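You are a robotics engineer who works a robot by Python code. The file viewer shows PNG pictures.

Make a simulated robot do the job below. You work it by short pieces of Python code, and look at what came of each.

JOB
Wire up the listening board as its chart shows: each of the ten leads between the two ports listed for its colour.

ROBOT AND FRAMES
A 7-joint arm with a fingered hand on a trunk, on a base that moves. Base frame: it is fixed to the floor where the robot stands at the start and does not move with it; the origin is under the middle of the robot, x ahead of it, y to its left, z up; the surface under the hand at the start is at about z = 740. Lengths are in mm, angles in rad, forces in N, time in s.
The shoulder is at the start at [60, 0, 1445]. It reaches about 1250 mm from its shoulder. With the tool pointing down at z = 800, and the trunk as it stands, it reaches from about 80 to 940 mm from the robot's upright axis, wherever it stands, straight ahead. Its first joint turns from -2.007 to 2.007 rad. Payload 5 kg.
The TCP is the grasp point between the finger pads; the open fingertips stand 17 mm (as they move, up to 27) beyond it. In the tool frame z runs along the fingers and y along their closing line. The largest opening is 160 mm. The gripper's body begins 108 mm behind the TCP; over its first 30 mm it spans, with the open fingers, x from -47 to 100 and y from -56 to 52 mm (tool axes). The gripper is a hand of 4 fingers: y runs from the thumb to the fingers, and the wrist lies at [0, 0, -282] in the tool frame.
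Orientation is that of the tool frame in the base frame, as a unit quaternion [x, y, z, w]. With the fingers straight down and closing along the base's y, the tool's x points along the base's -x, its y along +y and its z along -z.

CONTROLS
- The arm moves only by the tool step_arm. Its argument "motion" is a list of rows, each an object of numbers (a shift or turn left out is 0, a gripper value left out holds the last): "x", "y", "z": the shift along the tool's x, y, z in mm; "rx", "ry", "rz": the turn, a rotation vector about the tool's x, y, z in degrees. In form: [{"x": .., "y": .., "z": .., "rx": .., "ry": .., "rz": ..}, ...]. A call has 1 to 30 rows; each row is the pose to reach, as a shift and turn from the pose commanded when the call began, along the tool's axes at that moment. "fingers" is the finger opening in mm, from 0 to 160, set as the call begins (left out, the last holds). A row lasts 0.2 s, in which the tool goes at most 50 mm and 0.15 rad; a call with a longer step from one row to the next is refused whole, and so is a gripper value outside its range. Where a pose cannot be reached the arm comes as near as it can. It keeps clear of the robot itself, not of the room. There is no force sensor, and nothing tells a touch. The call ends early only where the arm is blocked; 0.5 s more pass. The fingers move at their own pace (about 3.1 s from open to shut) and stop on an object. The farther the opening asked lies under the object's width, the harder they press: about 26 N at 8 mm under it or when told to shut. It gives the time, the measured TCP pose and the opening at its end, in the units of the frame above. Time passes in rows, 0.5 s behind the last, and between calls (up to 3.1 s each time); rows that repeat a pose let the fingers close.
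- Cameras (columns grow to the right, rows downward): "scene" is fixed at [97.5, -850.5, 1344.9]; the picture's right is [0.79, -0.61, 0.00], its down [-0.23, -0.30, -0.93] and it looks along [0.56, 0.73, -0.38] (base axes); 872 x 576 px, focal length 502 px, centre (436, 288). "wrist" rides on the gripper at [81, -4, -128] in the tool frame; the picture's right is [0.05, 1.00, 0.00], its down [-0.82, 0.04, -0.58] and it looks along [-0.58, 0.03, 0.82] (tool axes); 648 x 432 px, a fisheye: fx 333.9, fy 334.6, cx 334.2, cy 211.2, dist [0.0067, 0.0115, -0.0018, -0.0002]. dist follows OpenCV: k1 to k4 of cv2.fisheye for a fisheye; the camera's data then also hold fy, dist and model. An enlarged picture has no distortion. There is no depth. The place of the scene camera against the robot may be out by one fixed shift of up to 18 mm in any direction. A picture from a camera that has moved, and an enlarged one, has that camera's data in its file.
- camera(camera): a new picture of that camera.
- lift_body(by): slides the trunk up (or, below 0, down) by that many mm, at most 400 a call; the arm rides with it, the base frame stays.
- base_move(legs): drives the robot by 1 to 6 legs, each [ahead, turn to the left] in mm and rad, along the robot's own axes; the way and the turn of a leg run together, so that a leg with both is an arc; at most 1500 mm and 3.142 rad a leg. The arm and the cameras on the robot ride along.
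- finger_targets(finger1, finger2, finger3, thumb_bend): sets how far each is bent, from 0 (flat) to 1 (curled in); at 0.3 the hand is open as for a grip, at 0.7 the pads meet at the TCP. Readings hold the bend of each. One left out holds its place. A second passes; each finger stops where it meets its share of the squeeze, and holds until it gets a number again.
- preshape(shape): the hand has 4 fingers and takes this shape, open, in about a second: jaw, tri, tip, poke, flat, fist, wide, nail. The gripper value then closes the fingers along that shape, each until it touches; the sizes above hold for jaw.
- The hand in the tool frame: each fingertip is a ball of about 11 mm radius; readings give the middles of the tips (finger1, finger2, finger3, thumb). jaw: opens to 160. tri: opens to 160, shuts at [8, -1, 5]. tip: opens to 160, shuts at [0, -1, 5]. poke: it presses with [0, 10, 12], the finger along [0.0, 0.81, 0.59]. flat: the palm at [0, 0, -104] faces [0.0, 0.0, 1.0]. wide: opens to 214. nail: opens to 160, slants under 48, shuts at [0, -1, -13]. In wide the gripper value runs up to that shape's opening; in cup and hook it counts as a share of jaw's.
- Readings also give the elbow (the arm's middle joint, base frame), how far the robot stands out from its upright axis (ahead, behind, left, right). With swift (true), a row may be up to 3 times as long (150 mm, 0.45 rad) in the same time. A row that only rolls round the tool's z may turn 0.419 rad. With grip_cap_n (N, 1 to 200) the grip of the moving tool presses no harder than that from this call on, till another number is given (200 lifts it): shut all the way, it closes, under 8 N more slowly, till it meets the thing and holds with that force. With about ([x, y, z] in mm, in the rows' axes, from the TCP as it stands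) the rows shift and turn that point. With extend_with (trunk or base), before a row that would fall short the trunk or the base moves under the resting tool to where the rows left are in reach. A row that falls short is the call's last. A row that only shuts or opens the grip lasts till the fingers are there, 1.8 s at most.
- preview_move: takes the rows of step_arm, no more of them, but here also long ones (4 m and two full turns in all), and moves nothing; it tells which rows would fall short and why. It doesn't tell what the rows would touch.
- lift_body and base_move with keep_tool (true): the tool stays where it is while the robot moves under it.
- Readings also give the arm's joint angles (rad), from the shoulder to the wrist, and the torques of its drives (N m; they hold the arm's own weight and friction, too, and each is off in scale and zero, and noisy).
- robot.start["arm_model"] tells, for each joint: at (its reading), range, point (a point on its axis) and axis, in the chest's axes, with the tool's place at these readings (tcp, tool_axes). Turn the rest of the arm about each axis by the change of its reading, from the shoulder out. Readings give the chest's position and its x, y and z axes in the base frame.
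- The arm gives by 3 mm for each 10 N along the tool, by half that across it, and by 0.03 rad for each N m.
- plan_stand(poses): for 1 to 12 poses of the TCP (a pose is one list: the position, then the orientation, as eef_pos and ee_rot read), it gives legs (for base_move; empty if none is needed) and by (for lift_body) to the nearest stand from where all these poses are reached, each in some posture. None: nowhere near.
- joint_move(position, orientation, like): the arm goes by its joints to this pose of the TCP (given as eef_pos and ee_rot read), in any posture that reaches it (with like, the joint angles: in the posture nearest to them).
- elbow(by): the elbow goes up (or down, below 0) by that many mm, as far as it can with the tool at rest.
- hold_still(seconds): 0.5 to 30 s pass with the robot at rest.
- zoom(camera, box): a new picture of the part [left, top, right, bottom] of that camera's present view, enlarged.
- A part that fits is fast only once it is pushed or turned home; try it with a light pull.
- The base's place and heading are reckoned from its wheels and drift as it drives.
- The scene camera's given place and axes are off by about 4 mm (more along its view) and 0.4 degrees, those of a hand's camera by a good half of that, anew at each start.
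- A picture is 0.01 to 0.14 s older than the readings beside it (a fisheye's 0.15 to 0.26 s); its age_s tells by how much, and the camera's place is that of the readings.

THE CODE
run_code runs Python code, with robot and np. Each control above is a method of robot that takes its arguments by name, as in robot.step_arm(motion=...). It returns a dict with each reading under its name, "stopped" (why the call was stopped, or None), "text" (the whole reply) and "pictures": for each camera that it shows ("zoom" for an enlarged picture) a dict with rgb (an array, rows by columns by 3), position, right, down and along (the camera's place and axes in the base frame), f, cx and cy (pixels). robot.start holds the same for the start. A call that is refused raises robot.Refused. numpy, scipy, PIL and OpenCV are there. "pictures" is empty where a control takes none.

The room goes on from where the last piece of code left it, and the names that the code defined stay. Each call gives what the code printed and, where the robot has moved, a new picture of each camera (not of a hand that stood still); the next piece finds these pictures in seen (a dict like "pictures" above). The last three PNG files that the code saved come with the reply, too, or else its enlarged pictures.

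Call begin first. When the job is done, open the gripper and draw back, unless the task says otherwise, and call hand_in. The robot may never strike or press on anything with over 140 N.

Request:
begin()

```text
The code runs in /workdir/runs/start0.
t: 0.0
eef_pos: [625.4, -124.8, 1351.6]
ee_rot: [0.0, 1.0, 0.0, 0.0]
finger_gap: 159.9
shape: jaw
bend: [0.3, 0.3, 0.3, 0.3]
fingertips: [[30.3, 90.1, 7.2], [-0.2, 90.0, 7.3], [-30.8, 90.7, 7.4], [0.2, -92.0, 3.8]]
joint angles: [0.15, 0.332, -0.08, 1.955, 0.035, 0.857, -1.819]
joint torques: [-0.58, -28.99, 0.27, -11.7, -0.15, -0.04, -0.12]
elbow: [261.3, -34.9, 1904.0]
trunk travel left (down, up): [-800.0, 190.0]
robot x, y, heading: [1.8, 1.3, 0.004]
stands out: [689.0, 310.0, 350.0, 350.0]
chest position: [0.3, 0.6, 1444.4]
chest axes: [[1.0, 0.0, -0.0001], [0.0, 1.0, 0.0], [0.0001, 0.0, 1.0]]
at 0 s; pictures: scene, wrist
```

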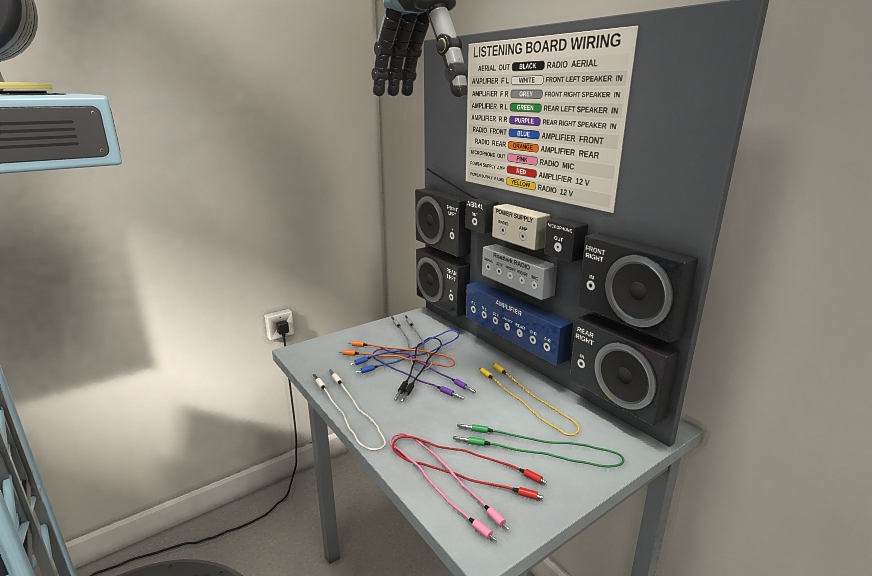

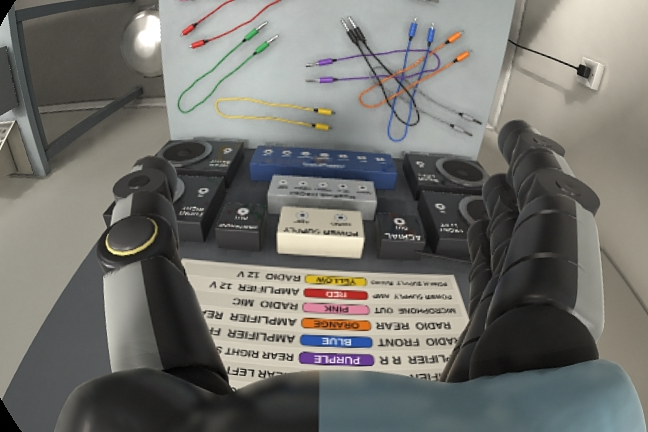

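```python
import pprint
print({k:v for k,v in robot.start.items() if k not in('pictures','text')})
for c,p in robot.start['pictures'].items():
    print(c,{k:(v if k!='rgb' else v.shape) for k,v in p.items()})
from PIL import Image
def zs(cam,box,name):
    r=robot.zoom(camera=cam,box=box)
    p=r['pictures']['zoom']; Image.fromarray(p['rgb']).save(name); return p
z1=zs('scene',[440,10,680,220],'z1.png')
z2=zs('scene',[400,180,640,380],'z2.png')
z3=zs('scene',[300,300,520,450],'z3.png')
print({k:(v if k!='rgb' else v.shape) for k,v in z1.items()})
```

```text
{'stopped': None, 't': 0.0, 'eef_pos': [625.4, -124.8, 1351.6], 'ee_rot': [0.0, 1.0, 0.0, 0.0], 'finger_gap': 159.9, 'shape': 'jaw', 'bend': [0.3, 0.3, 0.3, 0.3], 'fingertips': [[30.3, 90.1, 7.2], [-0.2, 90.0, 7.3], [-30.8, 90.7, 7.4], [0.2, -92.0, 3.8]], 'joint angles': [0.15, 0.332, -0.08, 1.955, 0.035, 0.857, -1.819], 'joint torques': [-0.58, -28.99, 0.27, -11.7, -0.15, -0.04, -0.12], 'elbow': [261.3, -34.9, 1904.0], 'trunk travel left (down, up)': [-800.0, 190.0], 'robot x, y, heading': [1.8, 1.3, 0.004], 'stands out': [689.0, 310.0, 350.0, 350.0], 'chest position': [0.3, 0.6, 1444.4], 'chest axes': [[1.0, 0.0, -0.0001], [0.0, 1.0, 0.0], [0.0001, 0.0, 1.0]], 'arm_model': {'at': [0.14957, 0.33231, -0.07976, 1.95407, 0.03508, 0.85661, -1.81881], 'range': [[-1.95477, 1.95477], [-0.31416, 2.70526], [-2.56563, 2.56563], [0.03491, 2.56563], [-2.86234, 2.86234], [-2.00713, 2.00713], [-3.00197, 3.00197]], 'point': [[59.9, -0.1, -99.9], [59.9, -0.1, 0.1], [108.2, -7.3, 141.7], [260.6, -33.8, 457.9], [396.4, -66.6, 394.0], [626.0, -124.7, 188.8], [626.0, -124.6, 118.8]], 'axis': [[0.0001, 0.0, -1.0], [0.1491, 0.9888, 0.0001], [0.3225, -0.0487, 0.9453], [0.2231, 0.9744, -0.0259], [0.7326, -0.1852, -0.655], [0.2455, 0.9694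, 0.0005], [0.0002, 0.0005, -1.0]], 'slides': [False, False, False, False, False, False, False], 'tcp': [626.1, -124.5, -93.0], 'tool_axes': [[-1.0, 0.0, -0.0002], [0.0, 1.0, 0.0005], [0.0002, 0.0005, -1.0]]}}
scene {'position': array([  97.5, -850.5, 1344.9]), 'right': array([ 0.793 , -0.6093,  0.    ]), 'down': array([-0.2288, -0.2978, -0.9268]), 'along': array([ 0.5647,  0.7349, -0.3755]), 'f': 502.4, 'cx': 436.0, 'cy': 288.0, 'age_s': 0.087, 'rgb': (576, 872, 3)}
wrist {'position': array([ 545.4, -129.3, 1479. ]), 'right': array([-5.120e-02,  9.987e-01,  5.000e-04]), 'down': array([0.8146, 0.0415, 0.5786]), 'along': array([ 0.5778,  0.03  , -0.8157]), 'f': 333.9, 'cx': 334.2, 'cy': 211.2, 'fy': 334.6, 'dist': array([ 0.0067,  0.0115, -0.0018, -0.0002]), 'model': 'fisheye', 'age_s': 0.199, 'rgb': (432, 648, 3)}
{'position': array([  97.5, -850.5, 1344.9]), 'right': array([ 0.793 , -0.6093,  0.    ]), 'down': array([-0.2288, -0.2978, -0.9268]), 'along': array([ 0.5647,  0.7349, -0.3755]), 'f': 1377.9, 'cx': 95.9, 'cy': 762.5, 'age_s': 0.087, 'rgb': (576, 872, 3)}
at 0 s; pictures: z1.png, z2.png, z3.png
```

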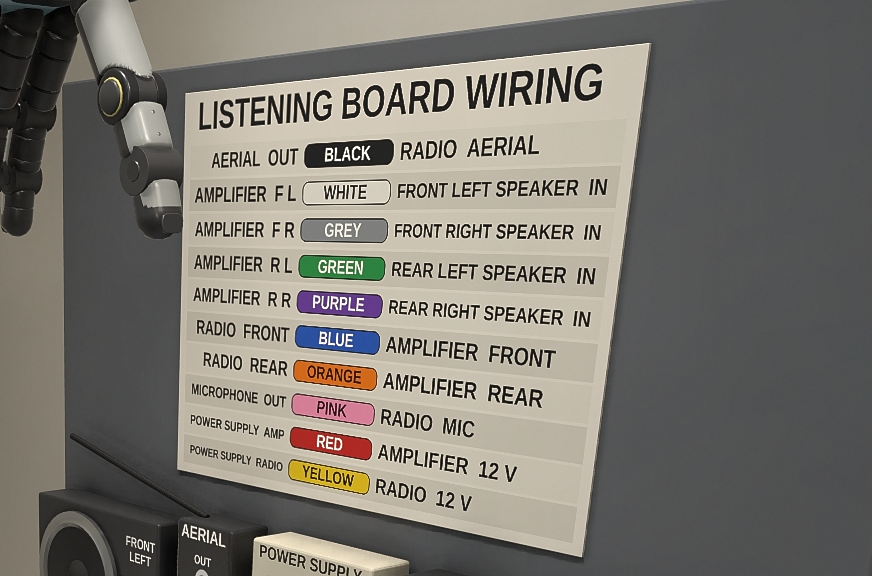

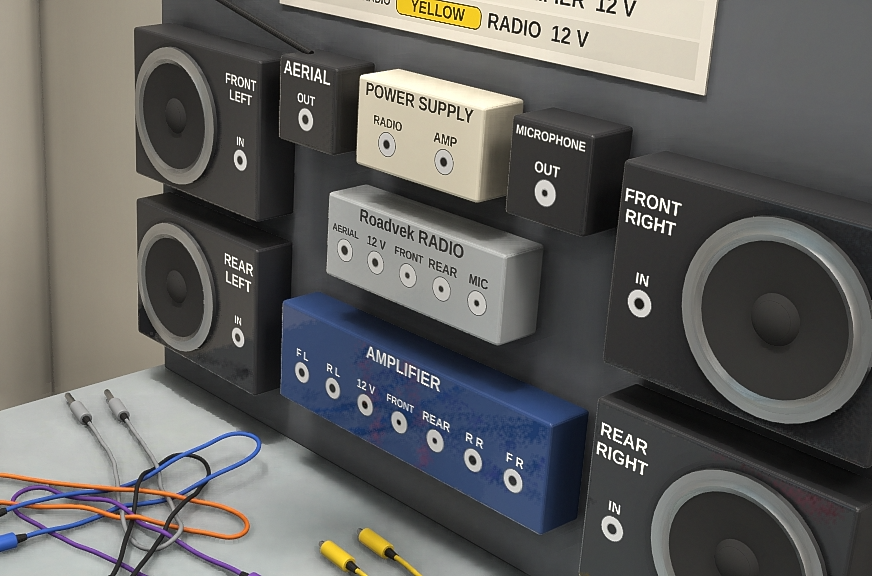

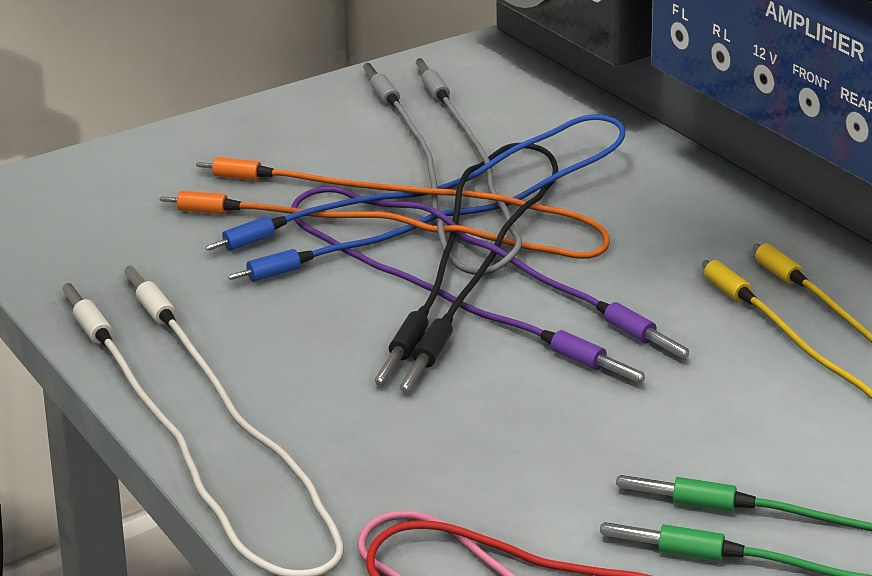

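```python
z4=zs('scene',[420,400,640,560],'z1.png')
z5=zs('wrist',[290,0,500,150],'z2.png')
z6=zs('wrist',[160,0,370,150],'z3.png')
print({k:(v if k!='rgb' else v.shape) for k,v in z5.items()})
import time
```

```text
{'position': array([ 545.4, -129.3, 1479. ]), 'right': array([-5.120e-02,  9.987e-01,  5.000e-04]), 'down': array([0.8146, 0.0415, 0.5786]), 'along': array([ 0.5778,  0.03  , -0.8157]), 'f': 825.1, 'cx': 126.3, 'cy': 731.9, 'age_s': 0.199, 'rgb': (648, 648, 3)}
at 0 s; pictures: z1.png, z2.png, z3.png
```

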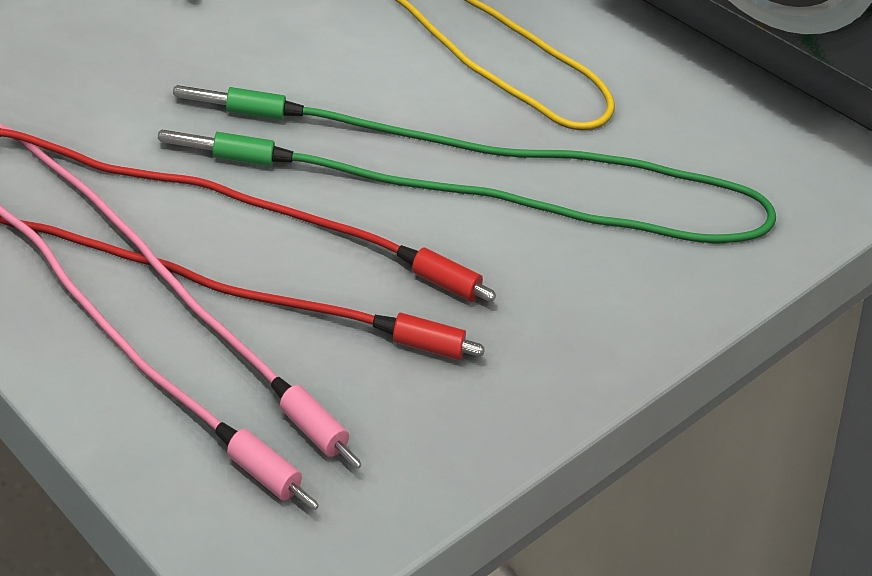

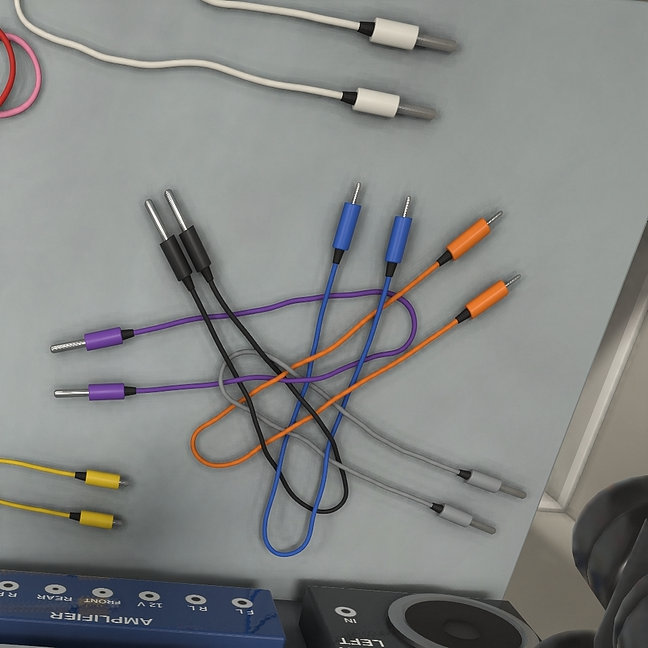

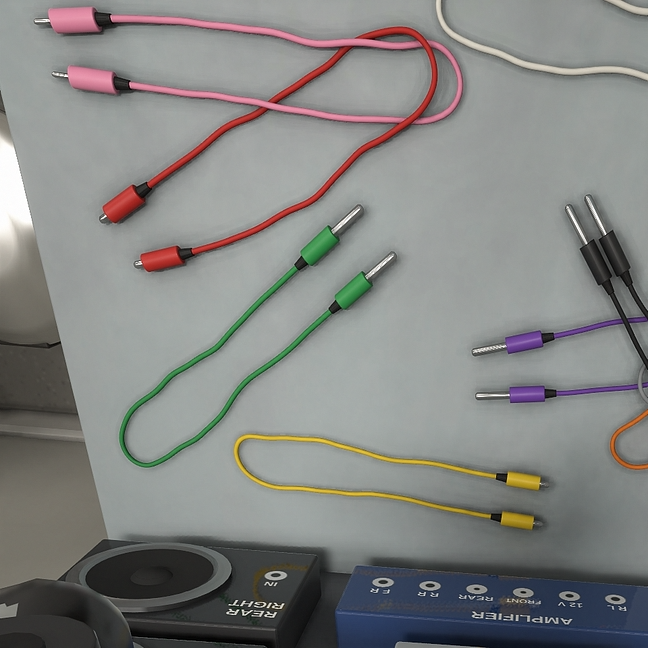

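```python
lib = r'''
import numpy as np, cv2, pickle
from PIL import Image, ImageDraw
from scipy.spatial.transform import Rotation as Rot
from scipy.optimize import least_squares
np.set_printoptions(precision=2,suppress=True,linewidth=160)
def unit(v):
    v=np.array(v,float); return v/np.linalg.norm(v)
def camR(p):
    M=np.array([p['right'],p['down'],p['along']],float).T
    u,s,vt=np.linalg.svd(M); return u@vt
def ray(p,u,v):
    if p.get('model')=='fisheye':
        x=(u-p['cx'])/p['f']; y=(v-p['cy'])/p['fy']; td=np.hypot(x,y); th=td; k=p['dist']
        for i in range(20):
            th=td/(1+k[0]*th**2+k[1]*th**4+k[2]*th**6+k[3]*th**8)
        d=np.array([np.sin(th)*x/max(td,1e-9),np.sin(th)*y/max(td,1e-9),np.cos(th)])
    else:
        d=unit([(u-p['cx'])/p['f'],(v-p['cy'])/p.get('fy',p['f']),1])
    return np.array(p['position'],float),camR(p)@d
def proj(p,X):
    c=camR(p).T@(np.array(X,float)-p['position'])
    if p.get('model')=='fisheye':
        r=np.hypot(c[0],c[1]); th=np.arctan2(r,c[2]); k=p['dist']
        td=th*(1+k[0]*th**2+k[1]*th**4+k[2]*th**6+k[3]*th**8)
        return np.array([p['cx']+p['f']*td*c[0]/r,p['cy']+p['fy']*td*c[1]/r])
    return np.array([p['cx']+p['f']*c[0]/c[2],p['cy']+p.get('fy',p['f'])*c[1]/c[2]])
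def tri(rays):
    A=np.zeros((3,3));b=np.zeros(3)
    for o,d in rays:
        M=np.eye(3)-np.outer(d,d);A+=M;b+=M@o
    X=np.linalg.solve(A,b)
    return X,[float(np.linalg.norm(np.cross(X-o,d))) for o,d in rays]
def onz(p,u,v,z):
    o,d=ray(p,u,v); return o+d*(z-o[2])/d[2]
def onplane(p,u,v,P0,n):
    o,d=ray(p,u,v); return o+d*((np.array(P0)-o)@n)/(d@n)
'''
open('lib0.py','w').write(lib); exec(lib)
print('FL amp',tri([ray(z2,302,372),ray(z5,242,602)]))
print('FR amp',tri([ray(z2,514,480),ray(z6,383,582)]))
print('RR in',tri([ray(z2,612,528),ray(z6,276,575)]))
print('RL in',tri([ray(z2,238,337),ray(z5,345,611)]))
print('green tip',tri([ray(z4,175,92),ray(z6,395,255)]))
print('green tip2',tri([ray(z4,160,135),ray(z6,361,208)]))
print('pink tip',tri([ray(z4,316,506),ray(z6,36,21)]))
print('white tip',tri([ray(z3,69,286),ray(z5,459,47)]))
print('grey tip',tri([ray(z3,367,65),ray(z5,525,495)]))
print('green body',tri([ray(z4,228,99),ray(z6,367,279)]),tri([ray(z4,286,107),ray(z6,339,303)]))
W=robot.start['pictures']['wrist']
for n,a,b in [('PS radio',(387,145),(341,218)),('PS amp',(444,161),(300,215)),('aer',(306,119),(398,222)),('mic',(545,193),(243,211)),('FRin',(639,303),(203,191)),('FLin',(240,159),(440,207)),('r aer',(345,250),(362,188)),('r mic',(477,301),(282,184))]:
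    print(n,tri([ray(z2,*a),ray(W,*b)]))
```

```text
FL amp (array([860.22, -11.79, 831.15]), [1.3610035460635346, 1.3610035460636594])
FR amp (array([ 852.4 , -253.42,  834.02]), [1.1919337088201987, 1.1919337088203739])
RR in (array([ 848.83, -343.09,  837.2 ]), [1.3982793229969819, 1.3982793229968749])
RL in (array([863.52,  78.79, 832.25]), [1.5697933325210762, 1.5697933325212396])
green tip (array([ 616.61, -244.66,  736.69]), [1.135481220880143, 1.135481220880032])
green tip2 (array([ 586.45, -268.67,  738.37]), [1.0918903074468165, 1.0918903074468722])
pink tip (array([ 489.58, -483.06,  740.4 ]), [0.2601549831049641, 0.2601549831048541])
white tip (array([477.67,  99.28, 733.85]), [0.8409588917257438, 0.8409588917255494])
grey tip (array([788.  , 252.54, 731.15]), [0.6805776831688393, 0.6805776831688504])
green body (array([ 634.21, -267.66,  738.01]), [1.321397216227179, 1.3213972162271292]) (array([ 652.91, -291.79,  738.76]), [0.861101587785017, 0.8611015877849394])
PS radio (array([ 858.54, -101.25, 1052.18]), [1.7711094210343785, 1.7711094210340996])
PS amp (array([ 852.51, -165.68, 1055.97]), [2.4212044381966997, 2.421204438196603])
aer (array([ 860.72,   -8.18, 1052.98]), [2.4824728424506324, 2.4824728424507994])
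mic (array([ 851.21, -257.96, 1054.81]), [1.594394379658583, 1.5943943796587048])
FRin (array([ 848.39, -343.21, 1003.39]), [2.1677773393546675, 2.167777339354754])
FLin (array([864.64,  79.74, 998.64]), [2.0586009859781274, 2.0586009859777095])
r aer (array([858.77, -60.81, 956.67]), [2.0636277584701093, 2.0636277584702243])
r mic (array([ 853.91, -206.16,  960.55]), [3.1915716325926446, 3.1915716325927037])
at 0 s; pictures: none, as the robot has not moved
```

```python
lib1 = r'''
class S: pass
st=S(); st.p=np.array(robot.start['eef_pos'],float); st.R=Rot.from_quat(robot.start['ee_rot']).as_matrix(); st.last=robot.start; st.pics=dict(robot.start['pictures'])
def upd(r):
    st.last=r
    for k,v in r.get('pictures',{}).items(): st.pics[k]=v
    if r.get('stopped'): print('STOPPED:',r['stopped'])
    return r
def meas():
    return np.array(st.last['eef_pos'],float),Rot.from_quat(st.last['ee_rot']).as_matrix()
def sync():
    st.p,st.R=meas()
def rows_to(wps,smm=40,srad=0.12,p0=None,R0=None):
    p0=st.p if p0 is None else p0; R0=st.R if R0 is None else R0
    out=[]; p,R=p0,R0
    for (q,Q) in wps:
        q=np.array(q,float); rv=Rot.from_matrix(R.T@Q).as_rotvec()
        n=max(1,int(np.ceil(max(np.linalg.norm(q-p)/smm,np.linalg.norm(rv)/srad)-1e-6)))
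        for i in range(1,n+1):
            out.append((p+(q-p)*i/n,R@Rot.from_rotvec(rv*i/n).as_matrix()))
        p,R=q,Q
    return out
def rel(poses):
    rows=[]
    for q,Q in poses:
        d=st.R.T@(q-st.p); rv=np.degrees(Rot.from_matrix(st.R.T@Q).as_rotvec())
        rows.append(dict(x=float(d[0]),y=float(d[1]),z=float(d[2]),rx=float(rv[0]),ry=float(rv[1]),rz=float(rv[2])))
    return rows
def path(wps,smm=40,srad=0.12,fingers=None,hold=0,cap=None,quiet=False):
    poses=rows_to(wps,smm,srad); poses+= [poses[-1]]*hold
    first=True
    while poses:
        ch,poses=poses[:24],poses[24:]
        rows=rel(ch); kw={}
        if first and fingers is not None:
            for r_ in rows: r_['fingers']=float(fingers)
        if first and cap is not None: kw['grip_cap_n']=cap
        first=False
        r=upd(robot.step_arm(motion=rows,**kw))
        st.p,st.R=ch[-1]
        if r.get('stopped'):
            print(r['text']); sync(); return False
    if not quiet: show()
    return True
def go(p=None,R=None,**kw):
    return path([(st.p if p is None else p,st.R if R is None else R)],**kw)
def show():
    p,R=meas(); L=st.last
    print('t',L['t'],'pos',p,'err',p-st.p,'rot err deg',np.degrees(Rot.from_matrix(R@st.R.T).as_rotvec()),'gap',L['finger_gap'],'q',L['joint angles'])
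def Rtool(yaw,tilt,roll=0):
    # yaw: heading (deg) of plug axis; tilt: tool z leaned toward that heading; camera on the pin side; roll about the plug axis
    a=np.radians(yaw); t=np.radians(tilt)
    f=np.array([np.cos(a),np.sin(a),0]); u=np.array([0,0,1.])
    z=np.sin(t)*f-np.cos(t)*u; x=np.cos(t)*f+np.sin(t)*u
    return Rot.from_rotvec(f*np.radians(roll)).as_matrix()@np.array([x,np.cross(z,x),z]).T
def zoom(cam,box,name=None):
    r=robot.zoom(camera=cam,box=[float(b) for b in box]); p=r['pictures']['zoom']
    if name: Image.fromarray(p['rgb']).save(name)
    return p
def cam(c,name=None):
    p=robot.camera(camera=c)['pictures'][c]; st.pics[c]=p
    if name: Image.fromarray(p['rgb']).save(name)
    return p
def zat(c,X,half,name=None):
    base=st.pics[c]; u,v=proj(base,X); H,W=base['rgb'].shape[:2]
    hw=half*(W/H if c=='scene' else 1)
    u=min(max(u,hw),W-hw); v=min(max(v,half),H-half)
    return zoom(c,[u-hw,v-half,u+hw,v+half],name)
'''
open('lib1.py','w').write(lib1); exec(lib1)
r=upd(robot.preshape(shape='tip')); print(r['text'])
go(fingers=30,hold=8); print(st.last['text'])
zs('scene',[340,0,520,120],'z1.png')
```

```text
t: 0.9
eef_pos: [625.4, -124.8, 1351.6]
ee_rot: [0.0, 1.0, 0.0, 0.0]
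finger_gap: 159.9
shape: tip
bend: [0.05, 0.3, 0.05, 0.25]
fingertips: [[30.4, 120.2, -9.8], [-0.2, 90.0, 7.3], [-30.0, 119.9, -10.9], [-0.2, -92.8, 4.4]]
joint angles: [0.15, 0.332, -0.08, 1.955, 0.035, 0.857, -1.819]
joint torques: [-1.07, -28.96, 0.61, -12.13, -0.24, -0.01, -0.24]
elbow: [261.3, -34.9, 1904.0]
trunk travel left (down, up): [-800.0, 190.0]
robot x, y, heading: [1.8, 1.3, 0.004]
stands out: [689.0, 310.0, 350.0, 350.0]
chest position: [0.3, 0.5, 1444.4]
chest axes: [[1.0, 0.0, -0.0001], [0.0, 1.0, 0.0], [0.0001, 0.0, 1.0]]
Traceback (most recent call last):
  File "code4", line 73, in <module>
    go(fingers=30,hold=8); print(st.last['text'])
    ~~^^^^^^^^^^^^^^^^^^^
Refused: a row must be an object with the names that the interface gives
at 1 s; pictures: scene, wrist
```

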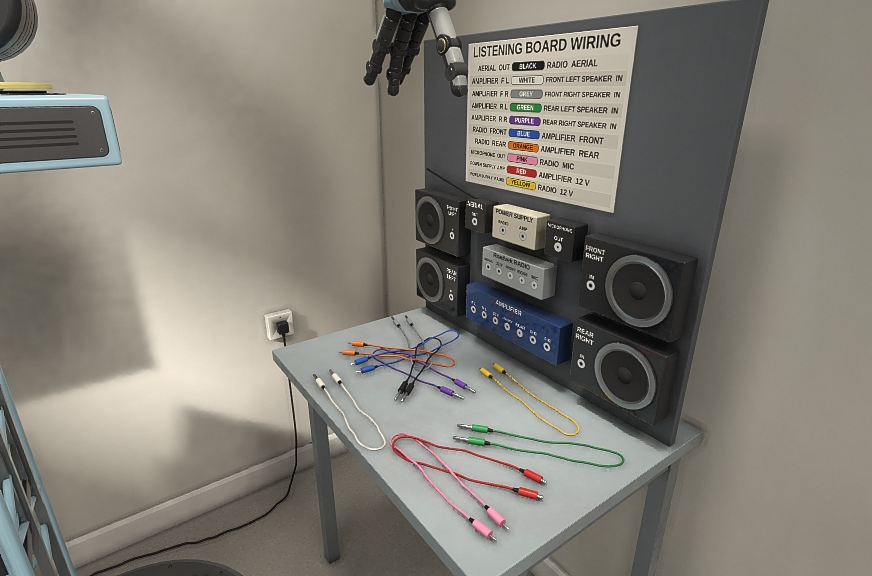

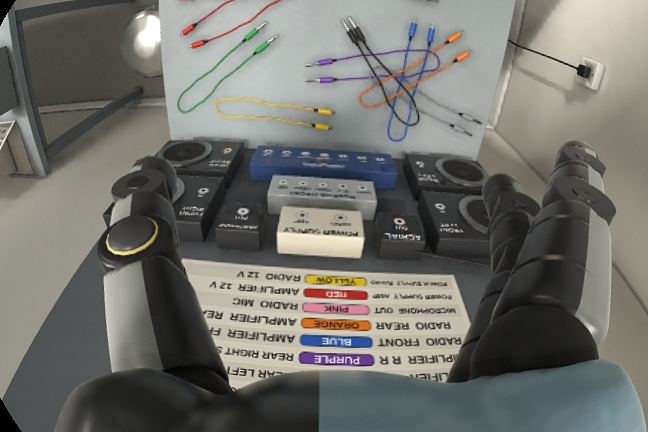

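```python
lib1=lib1.replace("""            for r_ in rows: r_['fingers']=float(fingers)""","""            kw['fingers']=float(fingers)""")
open('lib1.py','w').write(lib1)
_p,_R=st.p,st.R; _l=st.last
exec(lib1); st.p,st.R,st.last=_p,_R,_l
def ft(): print(st.last['shape'],st.last['finger_gap'],st.last['bend'],st.last['fingertips'])
for g in (50,30,14):
    go(fingers=g,hold=10,quiet=True); ft()
zs('scene',[370,10,490,110],'z1.png')
Image.fromarray(st.pics['wrist']['rgb']).save('z2.png')
upd(robot.preshape(shape='nail')); ft()
for g in (50,30,14):
    go(fingers=g,hold=10,quiet=True); ft()
zs('scene',[370,10,490,110],'z3.png')
```

```text
tip 50.1 [0.01, 0.58, 0.01, 0.57] [[29.8, 125.0, -14.9], [-0.7, 35.0, 5.5], [-29.7, 125.1, -15.3], [0.1, -38.3, 3.6]]
tip 29.7 [0.01, 0.63, 0.01, 0.62] [[29.8, 125.0, -14.9], [0.0, 24.8, 5.8], [-29.7, 125.1, -15.3], [-0.1, -27.3, 4.3]]
tip 13.2 [0.01, 0.67, 0.01, 0.67] [[29.8, 125.0, -14.9], [0.1, 17.3, 6.0], [-29.7, 125.1, -15.3], [0.1, -20.2, 3.3]]
nail 160.1 [0.01, 0.31, 0.01, 0.32] [[29.8, 125.0, -14.9], [-0.2, 89.1, 7.2], [-29.7, 125.1, -15.3], [0.1, -86.9, 7.4]]
nail 50.7 [0.01, 0.61, 0.01, 0.43] [[29.8, 125.0, -14.9], [-0.5, 36.0, -10.1], [-29.7, 125.1, -15.3], [0.2, -36.7, -11.7]]
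nail 27.3 [0.02, 0.68, 0.02, 0.53] [[29.8, 125.0, -14.9], [-0.6, 24.8, -10.8], [-29.7, 125.1, -15.3], [0.5, -27.7, -13.8]]
nail 13.5 [0.01, 0.72, 0.01, 0.57] [[29.8, 125.0, -14.9], [-0.6, 18.1, -11.6], [-29.7, 125.1, -15.3], [0.5, -19.7, -13.9]]
at 24 s; pictures: scene, wrist, z1.png, z2.png, z3.png
```

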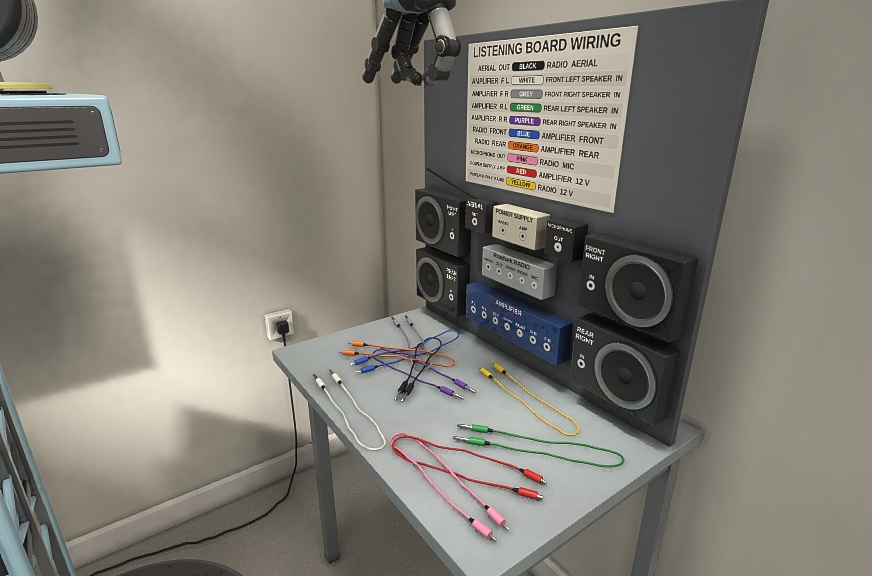

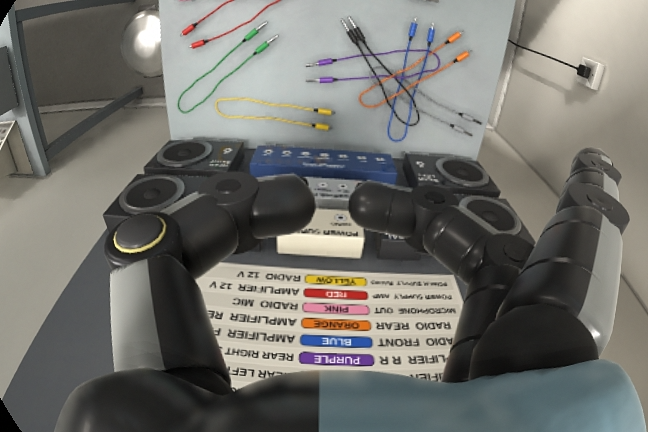

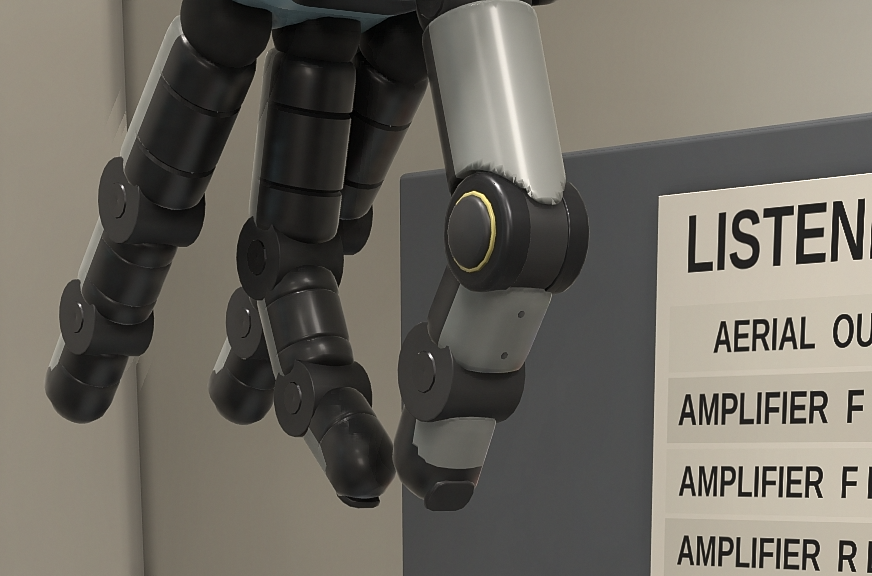

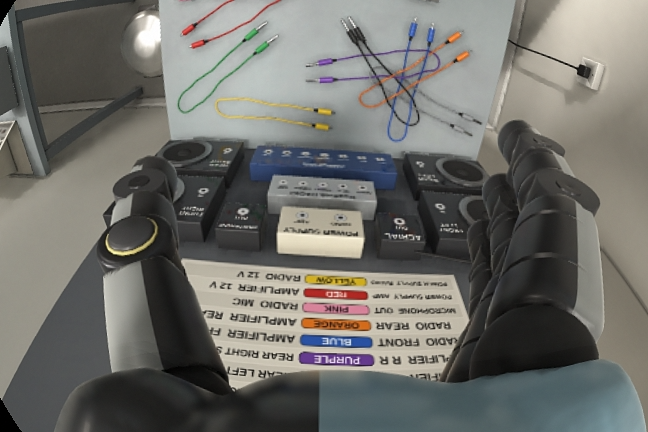

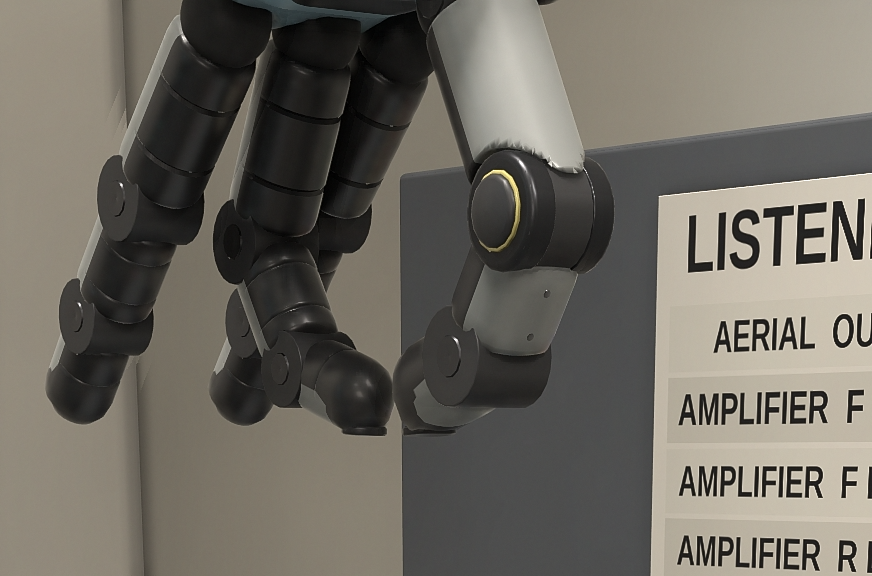

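```python
upd(robot.preshape(shape='tip')); go(fingers=30,hold=10,quiet=True); ft()
cam('wrist','z1.png')
upd(robot.finger_targets(finger1=1,finger3=1)); ft()
upd(robot.hold_still(seconds=2)); ft()
zs('scene',[370,10,490,110],'z2.png')
upd(robot.finger_targets(finger2=0.66,thumb_bend=0.66)); ft()
upd(robot.hold_still(seconds=1)); ft()
```

```text
tip 30.6 [0.06, 0.63, 0.06, 0.62] [[29.4, 118.8, -9.2], [-0.5, 25.0, 6.4], [-30.1, 118.1, -9.2], [1.0, -26.1, 4.5]]
fingers 92.1 [0.36, 0.63, 0.36, 0.62] [[30.0, 74.9, 13.8], [-0.5, 25.0, 6.4], [-29.7, 75.4, 14.2], [1.0, -26.1, 4.5]]
fingers 23.1 [0.74, 0.63, 0.74, 0.62] [[29.8, -3.6, 6.2], [-0.5, 25.0, 6.4], [-30.1, -4.0, 6.2], [0.4, -28.3, 4.2]]
fingers 18.0 [0.82, 0.66, 0.82, 0.66] [[29.9, -17.1, -8.0], [0.2, 18.7, 5.5], [-30.1, -17.3, -7.7], [0.0, -21.2, 5.2]]
fingers 24.2 [0.87, 0.66, 0.87, 0.66] [[30.1, -22.8, -21.1], [0.2, 18.7, 5.5], [-30.6, -23.4, -20.7], [0.0, -21.2, 5.2]]
at 36 s; pictures: scene, wrist, z1.png, z2.png
```

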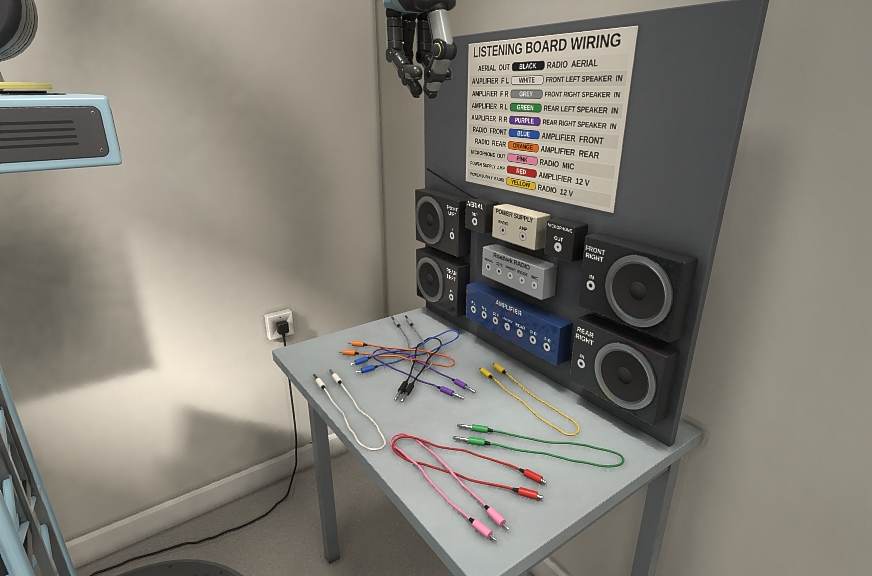

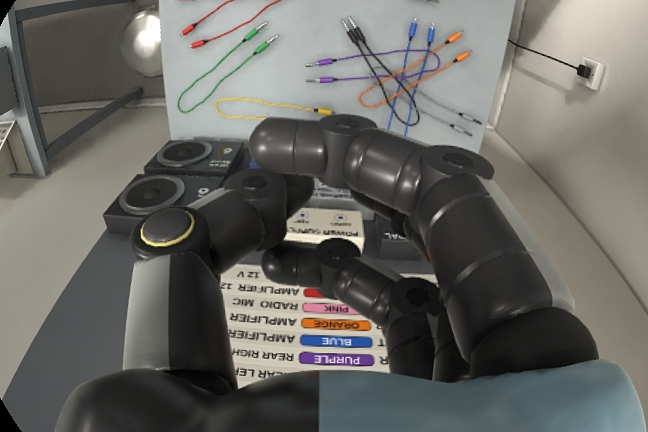

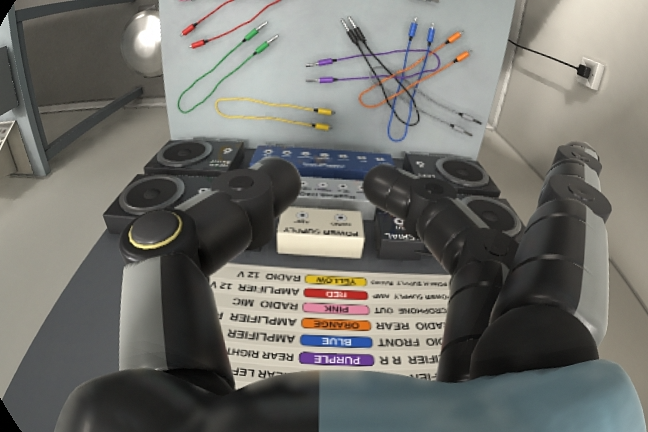

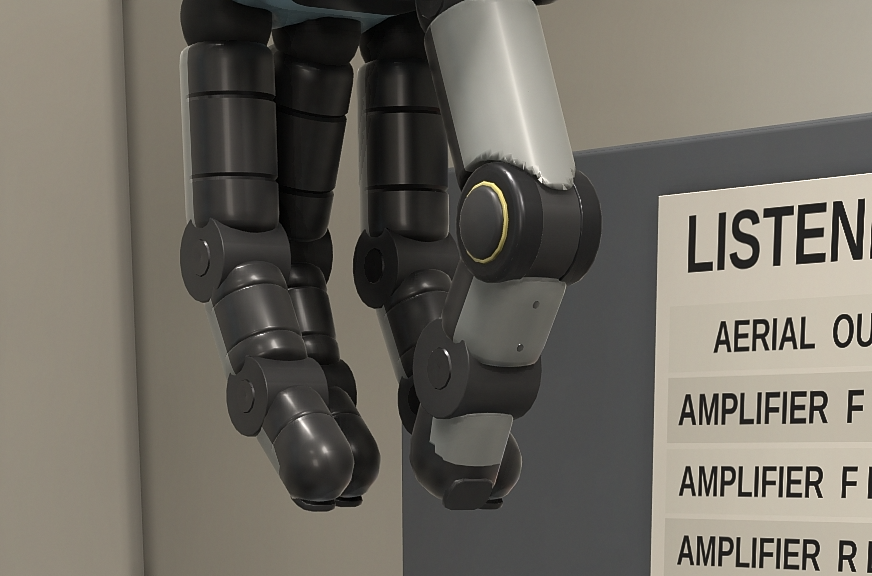

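```python
upd(robot.preshape(shape='tip')); 
upd(robot.hold_still(seconds=2)); ft()
path([([600,-125,1250],Rtool(90,0)),([600,-125,1150],Rtool(0,0)),([650,-125,1000],Rtool(0,60))],smm=45,srad=0.14)
print(st.last['text'])
```

```text
tip 159.8 [0.01, 0.3, 0.01, 0.28] [[29.7, 124.9, -13.9], [0.2, 90.2, 7.5], [-30.9, 125.3, -15.4], [0.4, -93.1, 3.3]]
t 49.4 pos [ 650.  -124.2 1000.4] err [0.  0.8 0.4] rot err deg [-0.06  0.1   0.1 ] gap 159.8 q [0.309, 1.183, -0.031, 2.293, 2.845, 1.372, -1.651]
t: 49.4
eef_pos: [650.0, -124.2, 1000.4]
ee_rot: [0.866, 0.001, 0.499, 0.0]
finger_gap: 159.8
shape: tip
bend: [0.01, 0.3, 0.01, 0.28]
fingertips: [[29.7, 124.9, -13.9], [0.2, 90.2, 7.5], [-30.9, 125.3, -15.4], [0.4, -93.1, 3.3]]
joint angles: [0.309, 1.183, -0.031, 2.293, 2.845, 1.372, -1.651]
joint torques: [-0.76, -36.4, 1.11, 1.93, -0.32, 2.03, -0.27]
elbow: [514.8, -147.1, 1593.5]
joints allow a turn about the tool's z of: [5.76, -1.396]
trunk travel left (down, up): [-800.0, 190.0]
robot x, y, heading: [1.8, 1.3, 0.004]
stands out: [675.0, 310.0, 350.0, 350.0]
chest position: [0.6, 0.4, 1442.7]
chest axes: [[1.0, -0.0001, -0.0001], [0.0001, 1.0, 0.0], [0.0001, 0.0, 1.0]]
at 49 s; pictures: scene, wrist
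```

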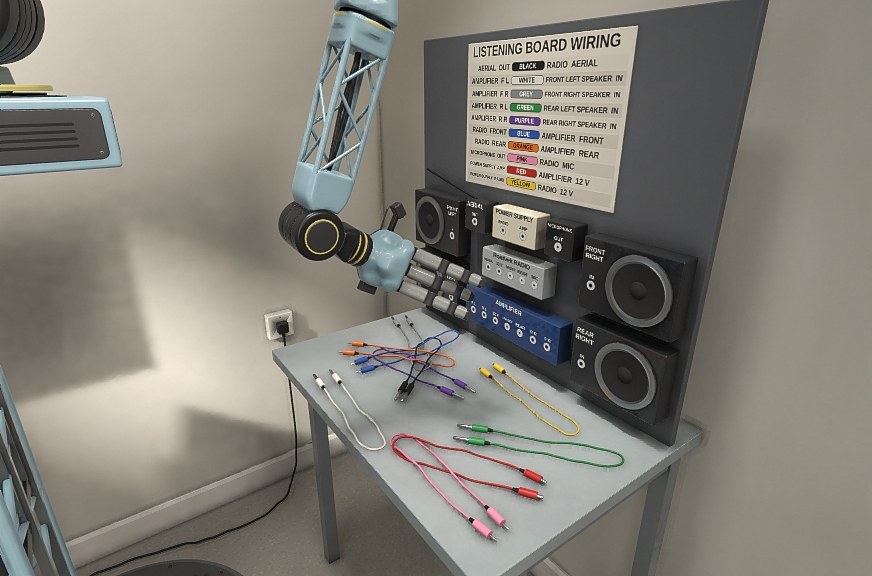

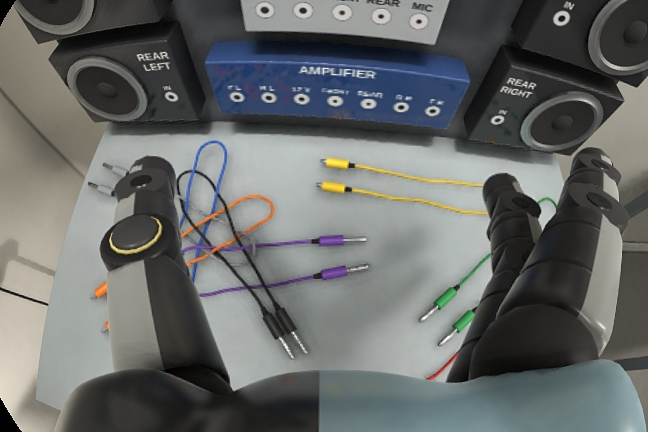

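```python
def quat(R): return [float(x) for x in Rot.from_matrix(R).as_quat()]
def jm(p,R,like=None):
    kw={} if like is None else dict(like=[float(x) for x in like])
    r=upd(robot.joint_move(position=[float(x) for x in p],orientation=quat(R),**kw)); st.p,st.R=np.array(p,float),R; show(); return r
path([([600,-125,1120],Rtool(0,20))],smm=45,srad=0.14)
r=jm([600,-125,1100],Rtool(0,30),like=[0.2,0.8,0,2.2,0,-0.5,1.5]); print(r['text'])
```

```text
t 51.1 pos [ 601.2 -125.9 1119.8] err [ 1.2 -0.9 -0.2] rot err deg [ 0.04  0.08 -0.23] gap 159.8 q [0.145, 0.625, -0.147, 2.316, 2.229, 0.216, -0.888]
t 56.8 pos [ 600.5 -125.8 1099.3] err [ 0.5 -0.8 -0.7] rot err deg [-0.16 -0.02 -0.28] gap 159.8 q [0.393, 0.695, 0.101, 2.4, -0.209, -0.459, 1.456]
t: 56.8
eef_pos: [600.5, -125.8, 1099.3]
ee_rot: [0.966, -0.002, 0.259, 0.002]
finger_gap: 159.8
shape: tip
bend: [0.01, 0.3, 0.01, 0.28]
fingertips: [[29.7, 124.9, -13.9], [0.2, 90.2, 7.5], [-30.9, 125.3, -15.4], [0.4, -93.1, 3.3]]
joint angles: [0.393, 0.695, 0.101, 2.4, -0.209, -0.459, 1.456]
joint torques: [-1.0, -32.04, 3.12, -2.97, -0.36, -1.18, -0.33]
elbow: [388.6, -130.0, 1801.8]
trunk travel left (down, up): [-800.0, 190.0]
robot x, y, heading: [1.8, 1.3, 0.004]
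stands out: [635.0, 310.0, 350.0, 350.0]
chest position: [0.5, -0.8, 1445.4]
chest axes: [[1.0, 0.0, 0.0], [0.0, 1.0, 0.0003], [0.0, -0.0003, 1.0]]
at 57 s; pictures: scene, wrist
```

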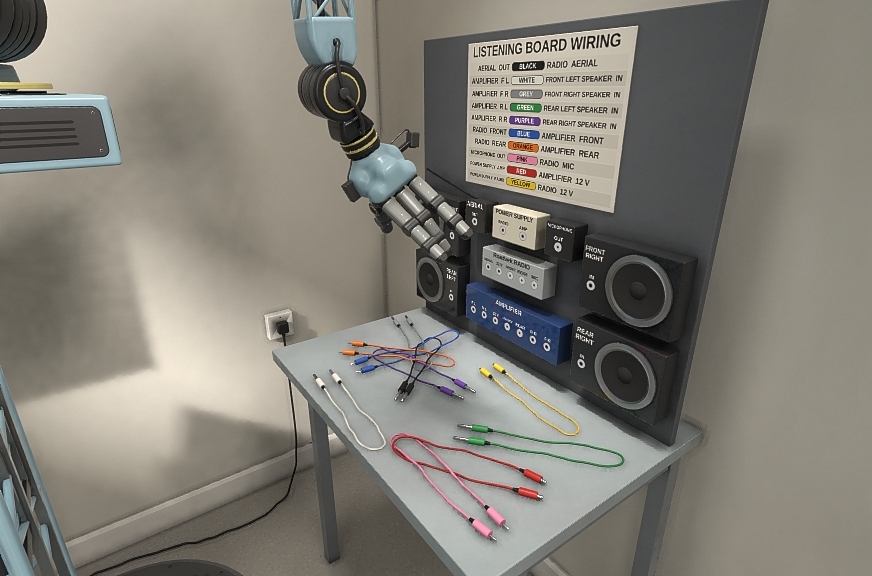

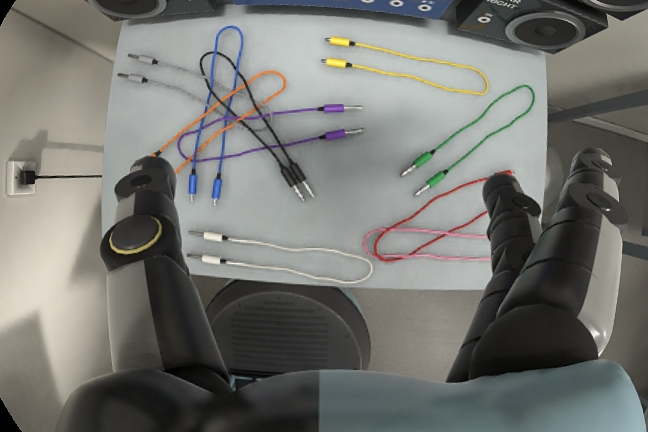

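```python
go([760,-130,960],Rtool(0,85),smm=45,srad=0.14)
cam('wrist')
zat('wrist',[856,-133,833],36,'z1.png')
zat('wrist',[856,-133,958],60,'z2.png')
```

```text
t 58.7 pos [ 761.1 -128.7  960.8] err [1.1 1.3 0.8] rot err deg [ 0.08 -0.06 -0.08] gap 159.8 q [0.431, 1.496, 0.12, 1.88, -0.407, -1.649, 1.368]
at 59 s; pictures: scene, wrist, z1.png, z2.png
```

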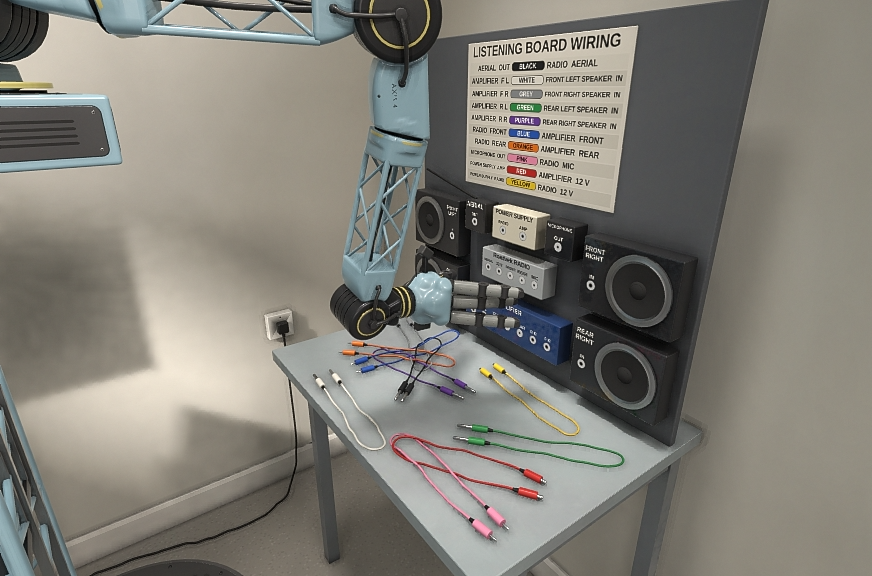

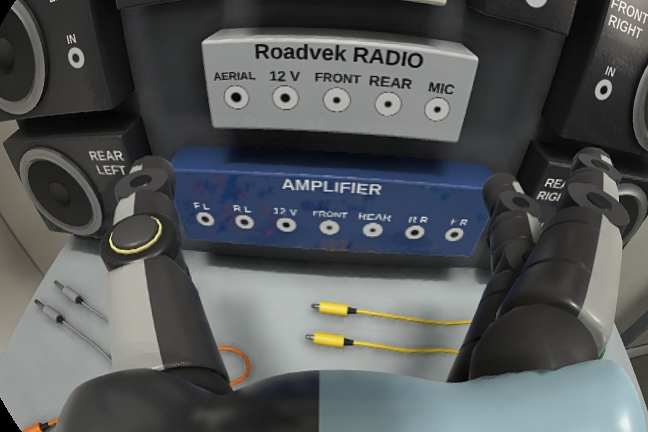

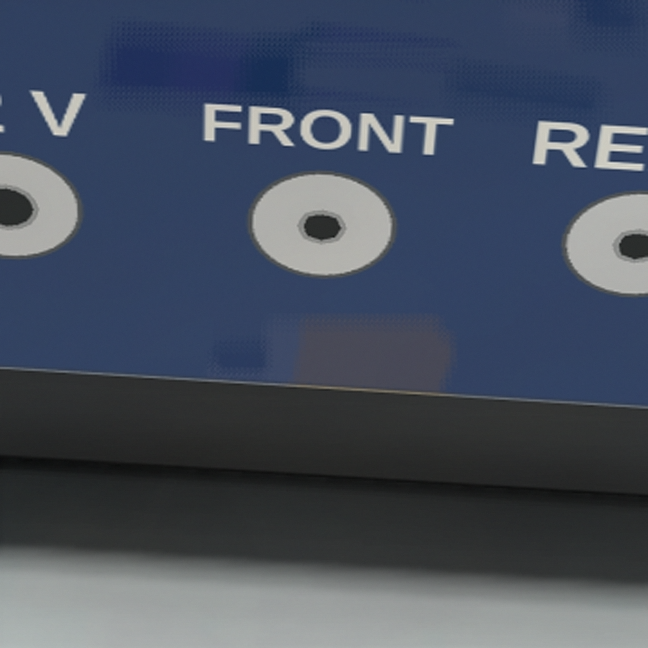

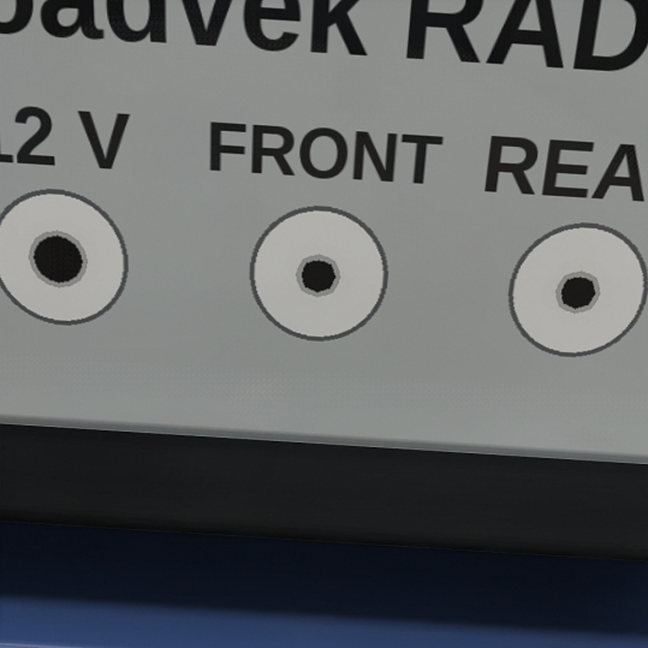

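```python
lib2=r'''
import time
def projN(p,X):
    c=(np.asarray(X,float)-p['position'])@camR(p)
    if p.get('model')=='fisheye':
        r=np.hypot(c[...,0],c[...,1]); th=np.arctan2(r,c[...,2]); k=p['dist']
        td=th*(1+k[0]*th**2+k[1]*th**4+k[2]*th**6+k[3]*th**8)
        return np.stack([p['cx']+p['f']*td*c[...,0]/r,p['cy']+p['fy']*td*c[...,1]/r],-1)
    return np.stack([p['cx']+p['f']*c[...,0]/c[...,2],p['cy']+p.get('fy',p['f'])*c[...,1]/c[...,2]],-1)
def rectify(p,C,ex,ey,hw,hh,res):
    a=np.arange(-hw,hw+1e-6,res); b=np.arange(-hh,hh+1e-6,res)
    G=np.array(C,float)+a[None,:,None]*np.array(ex,float)+b[:,None,None]*np.array(ey,float)
    uv=(projN(p,G)-PIXOFF).astype(np.float32)
    return cv2.remap(np.ascontiguousarray(p['rgb']),uv[...,0],uv[...,1],cv2.INTER_LINEAR),G
PIXOFF=0.5
BN=unit([1,-0.036,0]); BY=np.cross([0,0,1],BN)
def find_port(p,X,win=20):
    res=0.1
    im,G=rectify(p,X,-BY,[0,0,-1],win,win,res)
    g=cv2.GaussianBlur(im.astype(np.float32).min(2),(0,0),1.5)
    yy,xx=np.mgrid[-90:91,-90:91]; rr=np.hypot(xx,yy)*res
    T=np.where(rr<2.6,0.,1.).astype(np.float32); M=((rr<1.8)|((rr>4.6)&(rr<8))).astype(np.float32)
    k1=((rr>4.6)&(rr<8)).astype(np.float32);k1/=k1.sum(); k0=(rr<2.0).astype(np.float32);k0/=k0.sum()
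    m1=cv2.filter2D(g,-1,k1); s1=np.sqrt(np.maximum(cv2.filter2D(g*g,-1,k1)-m1*m1,0)); m0=cv2.filter2D(g,-1,k0)
    sc=m1-m0-2*s1; sc[:80]=sc[-80:]=-999; sc[:,:80]=sc[:,-80:]=-999
    j,i=np.unravel_index(np.argmax(sc),sc.shape)
    lo,hi=m0[j,i],m1[j,i]
    if hi-lo<50 or sc[j,i]<0.55*(hi-lo): return None
    n,lab,stt,cen=cv2.connectedComponentsWithStats((g<lo+0.4*(hi-lo)).astype(np.uint8))
    l=lab[j,i]
    if l==0: return None
    dia=2*np.sqrt(stt[l,4]/np.pi)*res
    if not 3<dia<9 or abs(stt[l,2]-stt[l,3])*res>1.2: return None
    cx,cy=cen[l]
    P=G[0,0]+(G[0,1]-G[0,0])*cx+(G[1,0]-G[0,0])*cy
    return dict(P=P,uv=proj(p,P),dia=dia,im=im)
'''
open('lib2.py','w').write(lib2); exec(lib2)
ports={}
for i,n in enumerate(['aFL','aRL','a12','aFRONT','aREAR','aRR','aFR']): ports[n]=np.array([860.2,-11.8,831.2])+i/6*np.array([-7.8,-241.6,2.8])
for i,n in enumerate(['rAER','r12','rFRONT','rREAR','rMIC']): ports[n]=np.array([858.8,-60.8,957])+i/4*np.array([-5,-145.3,3])
ports.update(AER=np.array([860.7,-8.2,1053]),pRADIO=np.array([857.5,-101.2,1053]),pAMP=np.array([854,-165.7,1055]),MIC=np.array([851.2,-258,1055]),sFR=np.array([848.4,-343.2,1003]),sFL=np.array([864.6,79.7,999]),sRR=np.array([848.8,-343,837]),sRL=np.array([863.5,78.8,832]))
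views=[]
def survey(c='wrist',half=30,verbose=False):
    b=cam(c); obs={}
    for n,X in ports.items():
        u,v=proj(b,X); H,W=b['rgb'].shape[:2]
        if not(25<u<W-25 and 20<v<H-(90 if c=='wrist' else 20)): continue
        z=zat(c,X,half if c=='wrist' else 20); d=find_port(z,X)
        if d is None: continue
        obs[n]=dict(dc=unit([(d['uv'][0]-z['cx'])/z['f'],(d['uv'][1]-z['cy'])/z['f'],1]),dia=d['dia'],P=d['P'])
        if verbose: print(n,d['P']-X,round(d['dia'],2))
    p,R=meas()
    views.append(dict(c=c,obs=obs,pos=np.array(b['position']),R=camR(b),p=p,Rt=R,pc=st.p.copy(),Rc=st.R.copy()))
    print(c,len(obs),list(obs))
t0=time.time(); survey(verbose=True); print(time.time()-t0)
Image.new('RGB',(8,8)).save('z1.png')
```

```text
rAER [-0.   -0.07 10.82] 7.3
r12 [ 0.03  0.78 10.06] 6.43
rFRONT [0.06 1.57 9.3 ] 4.48
rREAR [0.08 2.35 8.54] 4.49
rMIC [0.11 3.12 7.83] 4.48
sFR [0.11 3.15 7.26] 7.35
sFL [-0.09 -2.58 10.66] 7.42
wrist 7 ['rAER', 'r12', 'rFRONT', 'rREAR', 'rMIC', 'sFR', 'sFL']
25.146605491638184
at 59 s; pictures: z1.png
```

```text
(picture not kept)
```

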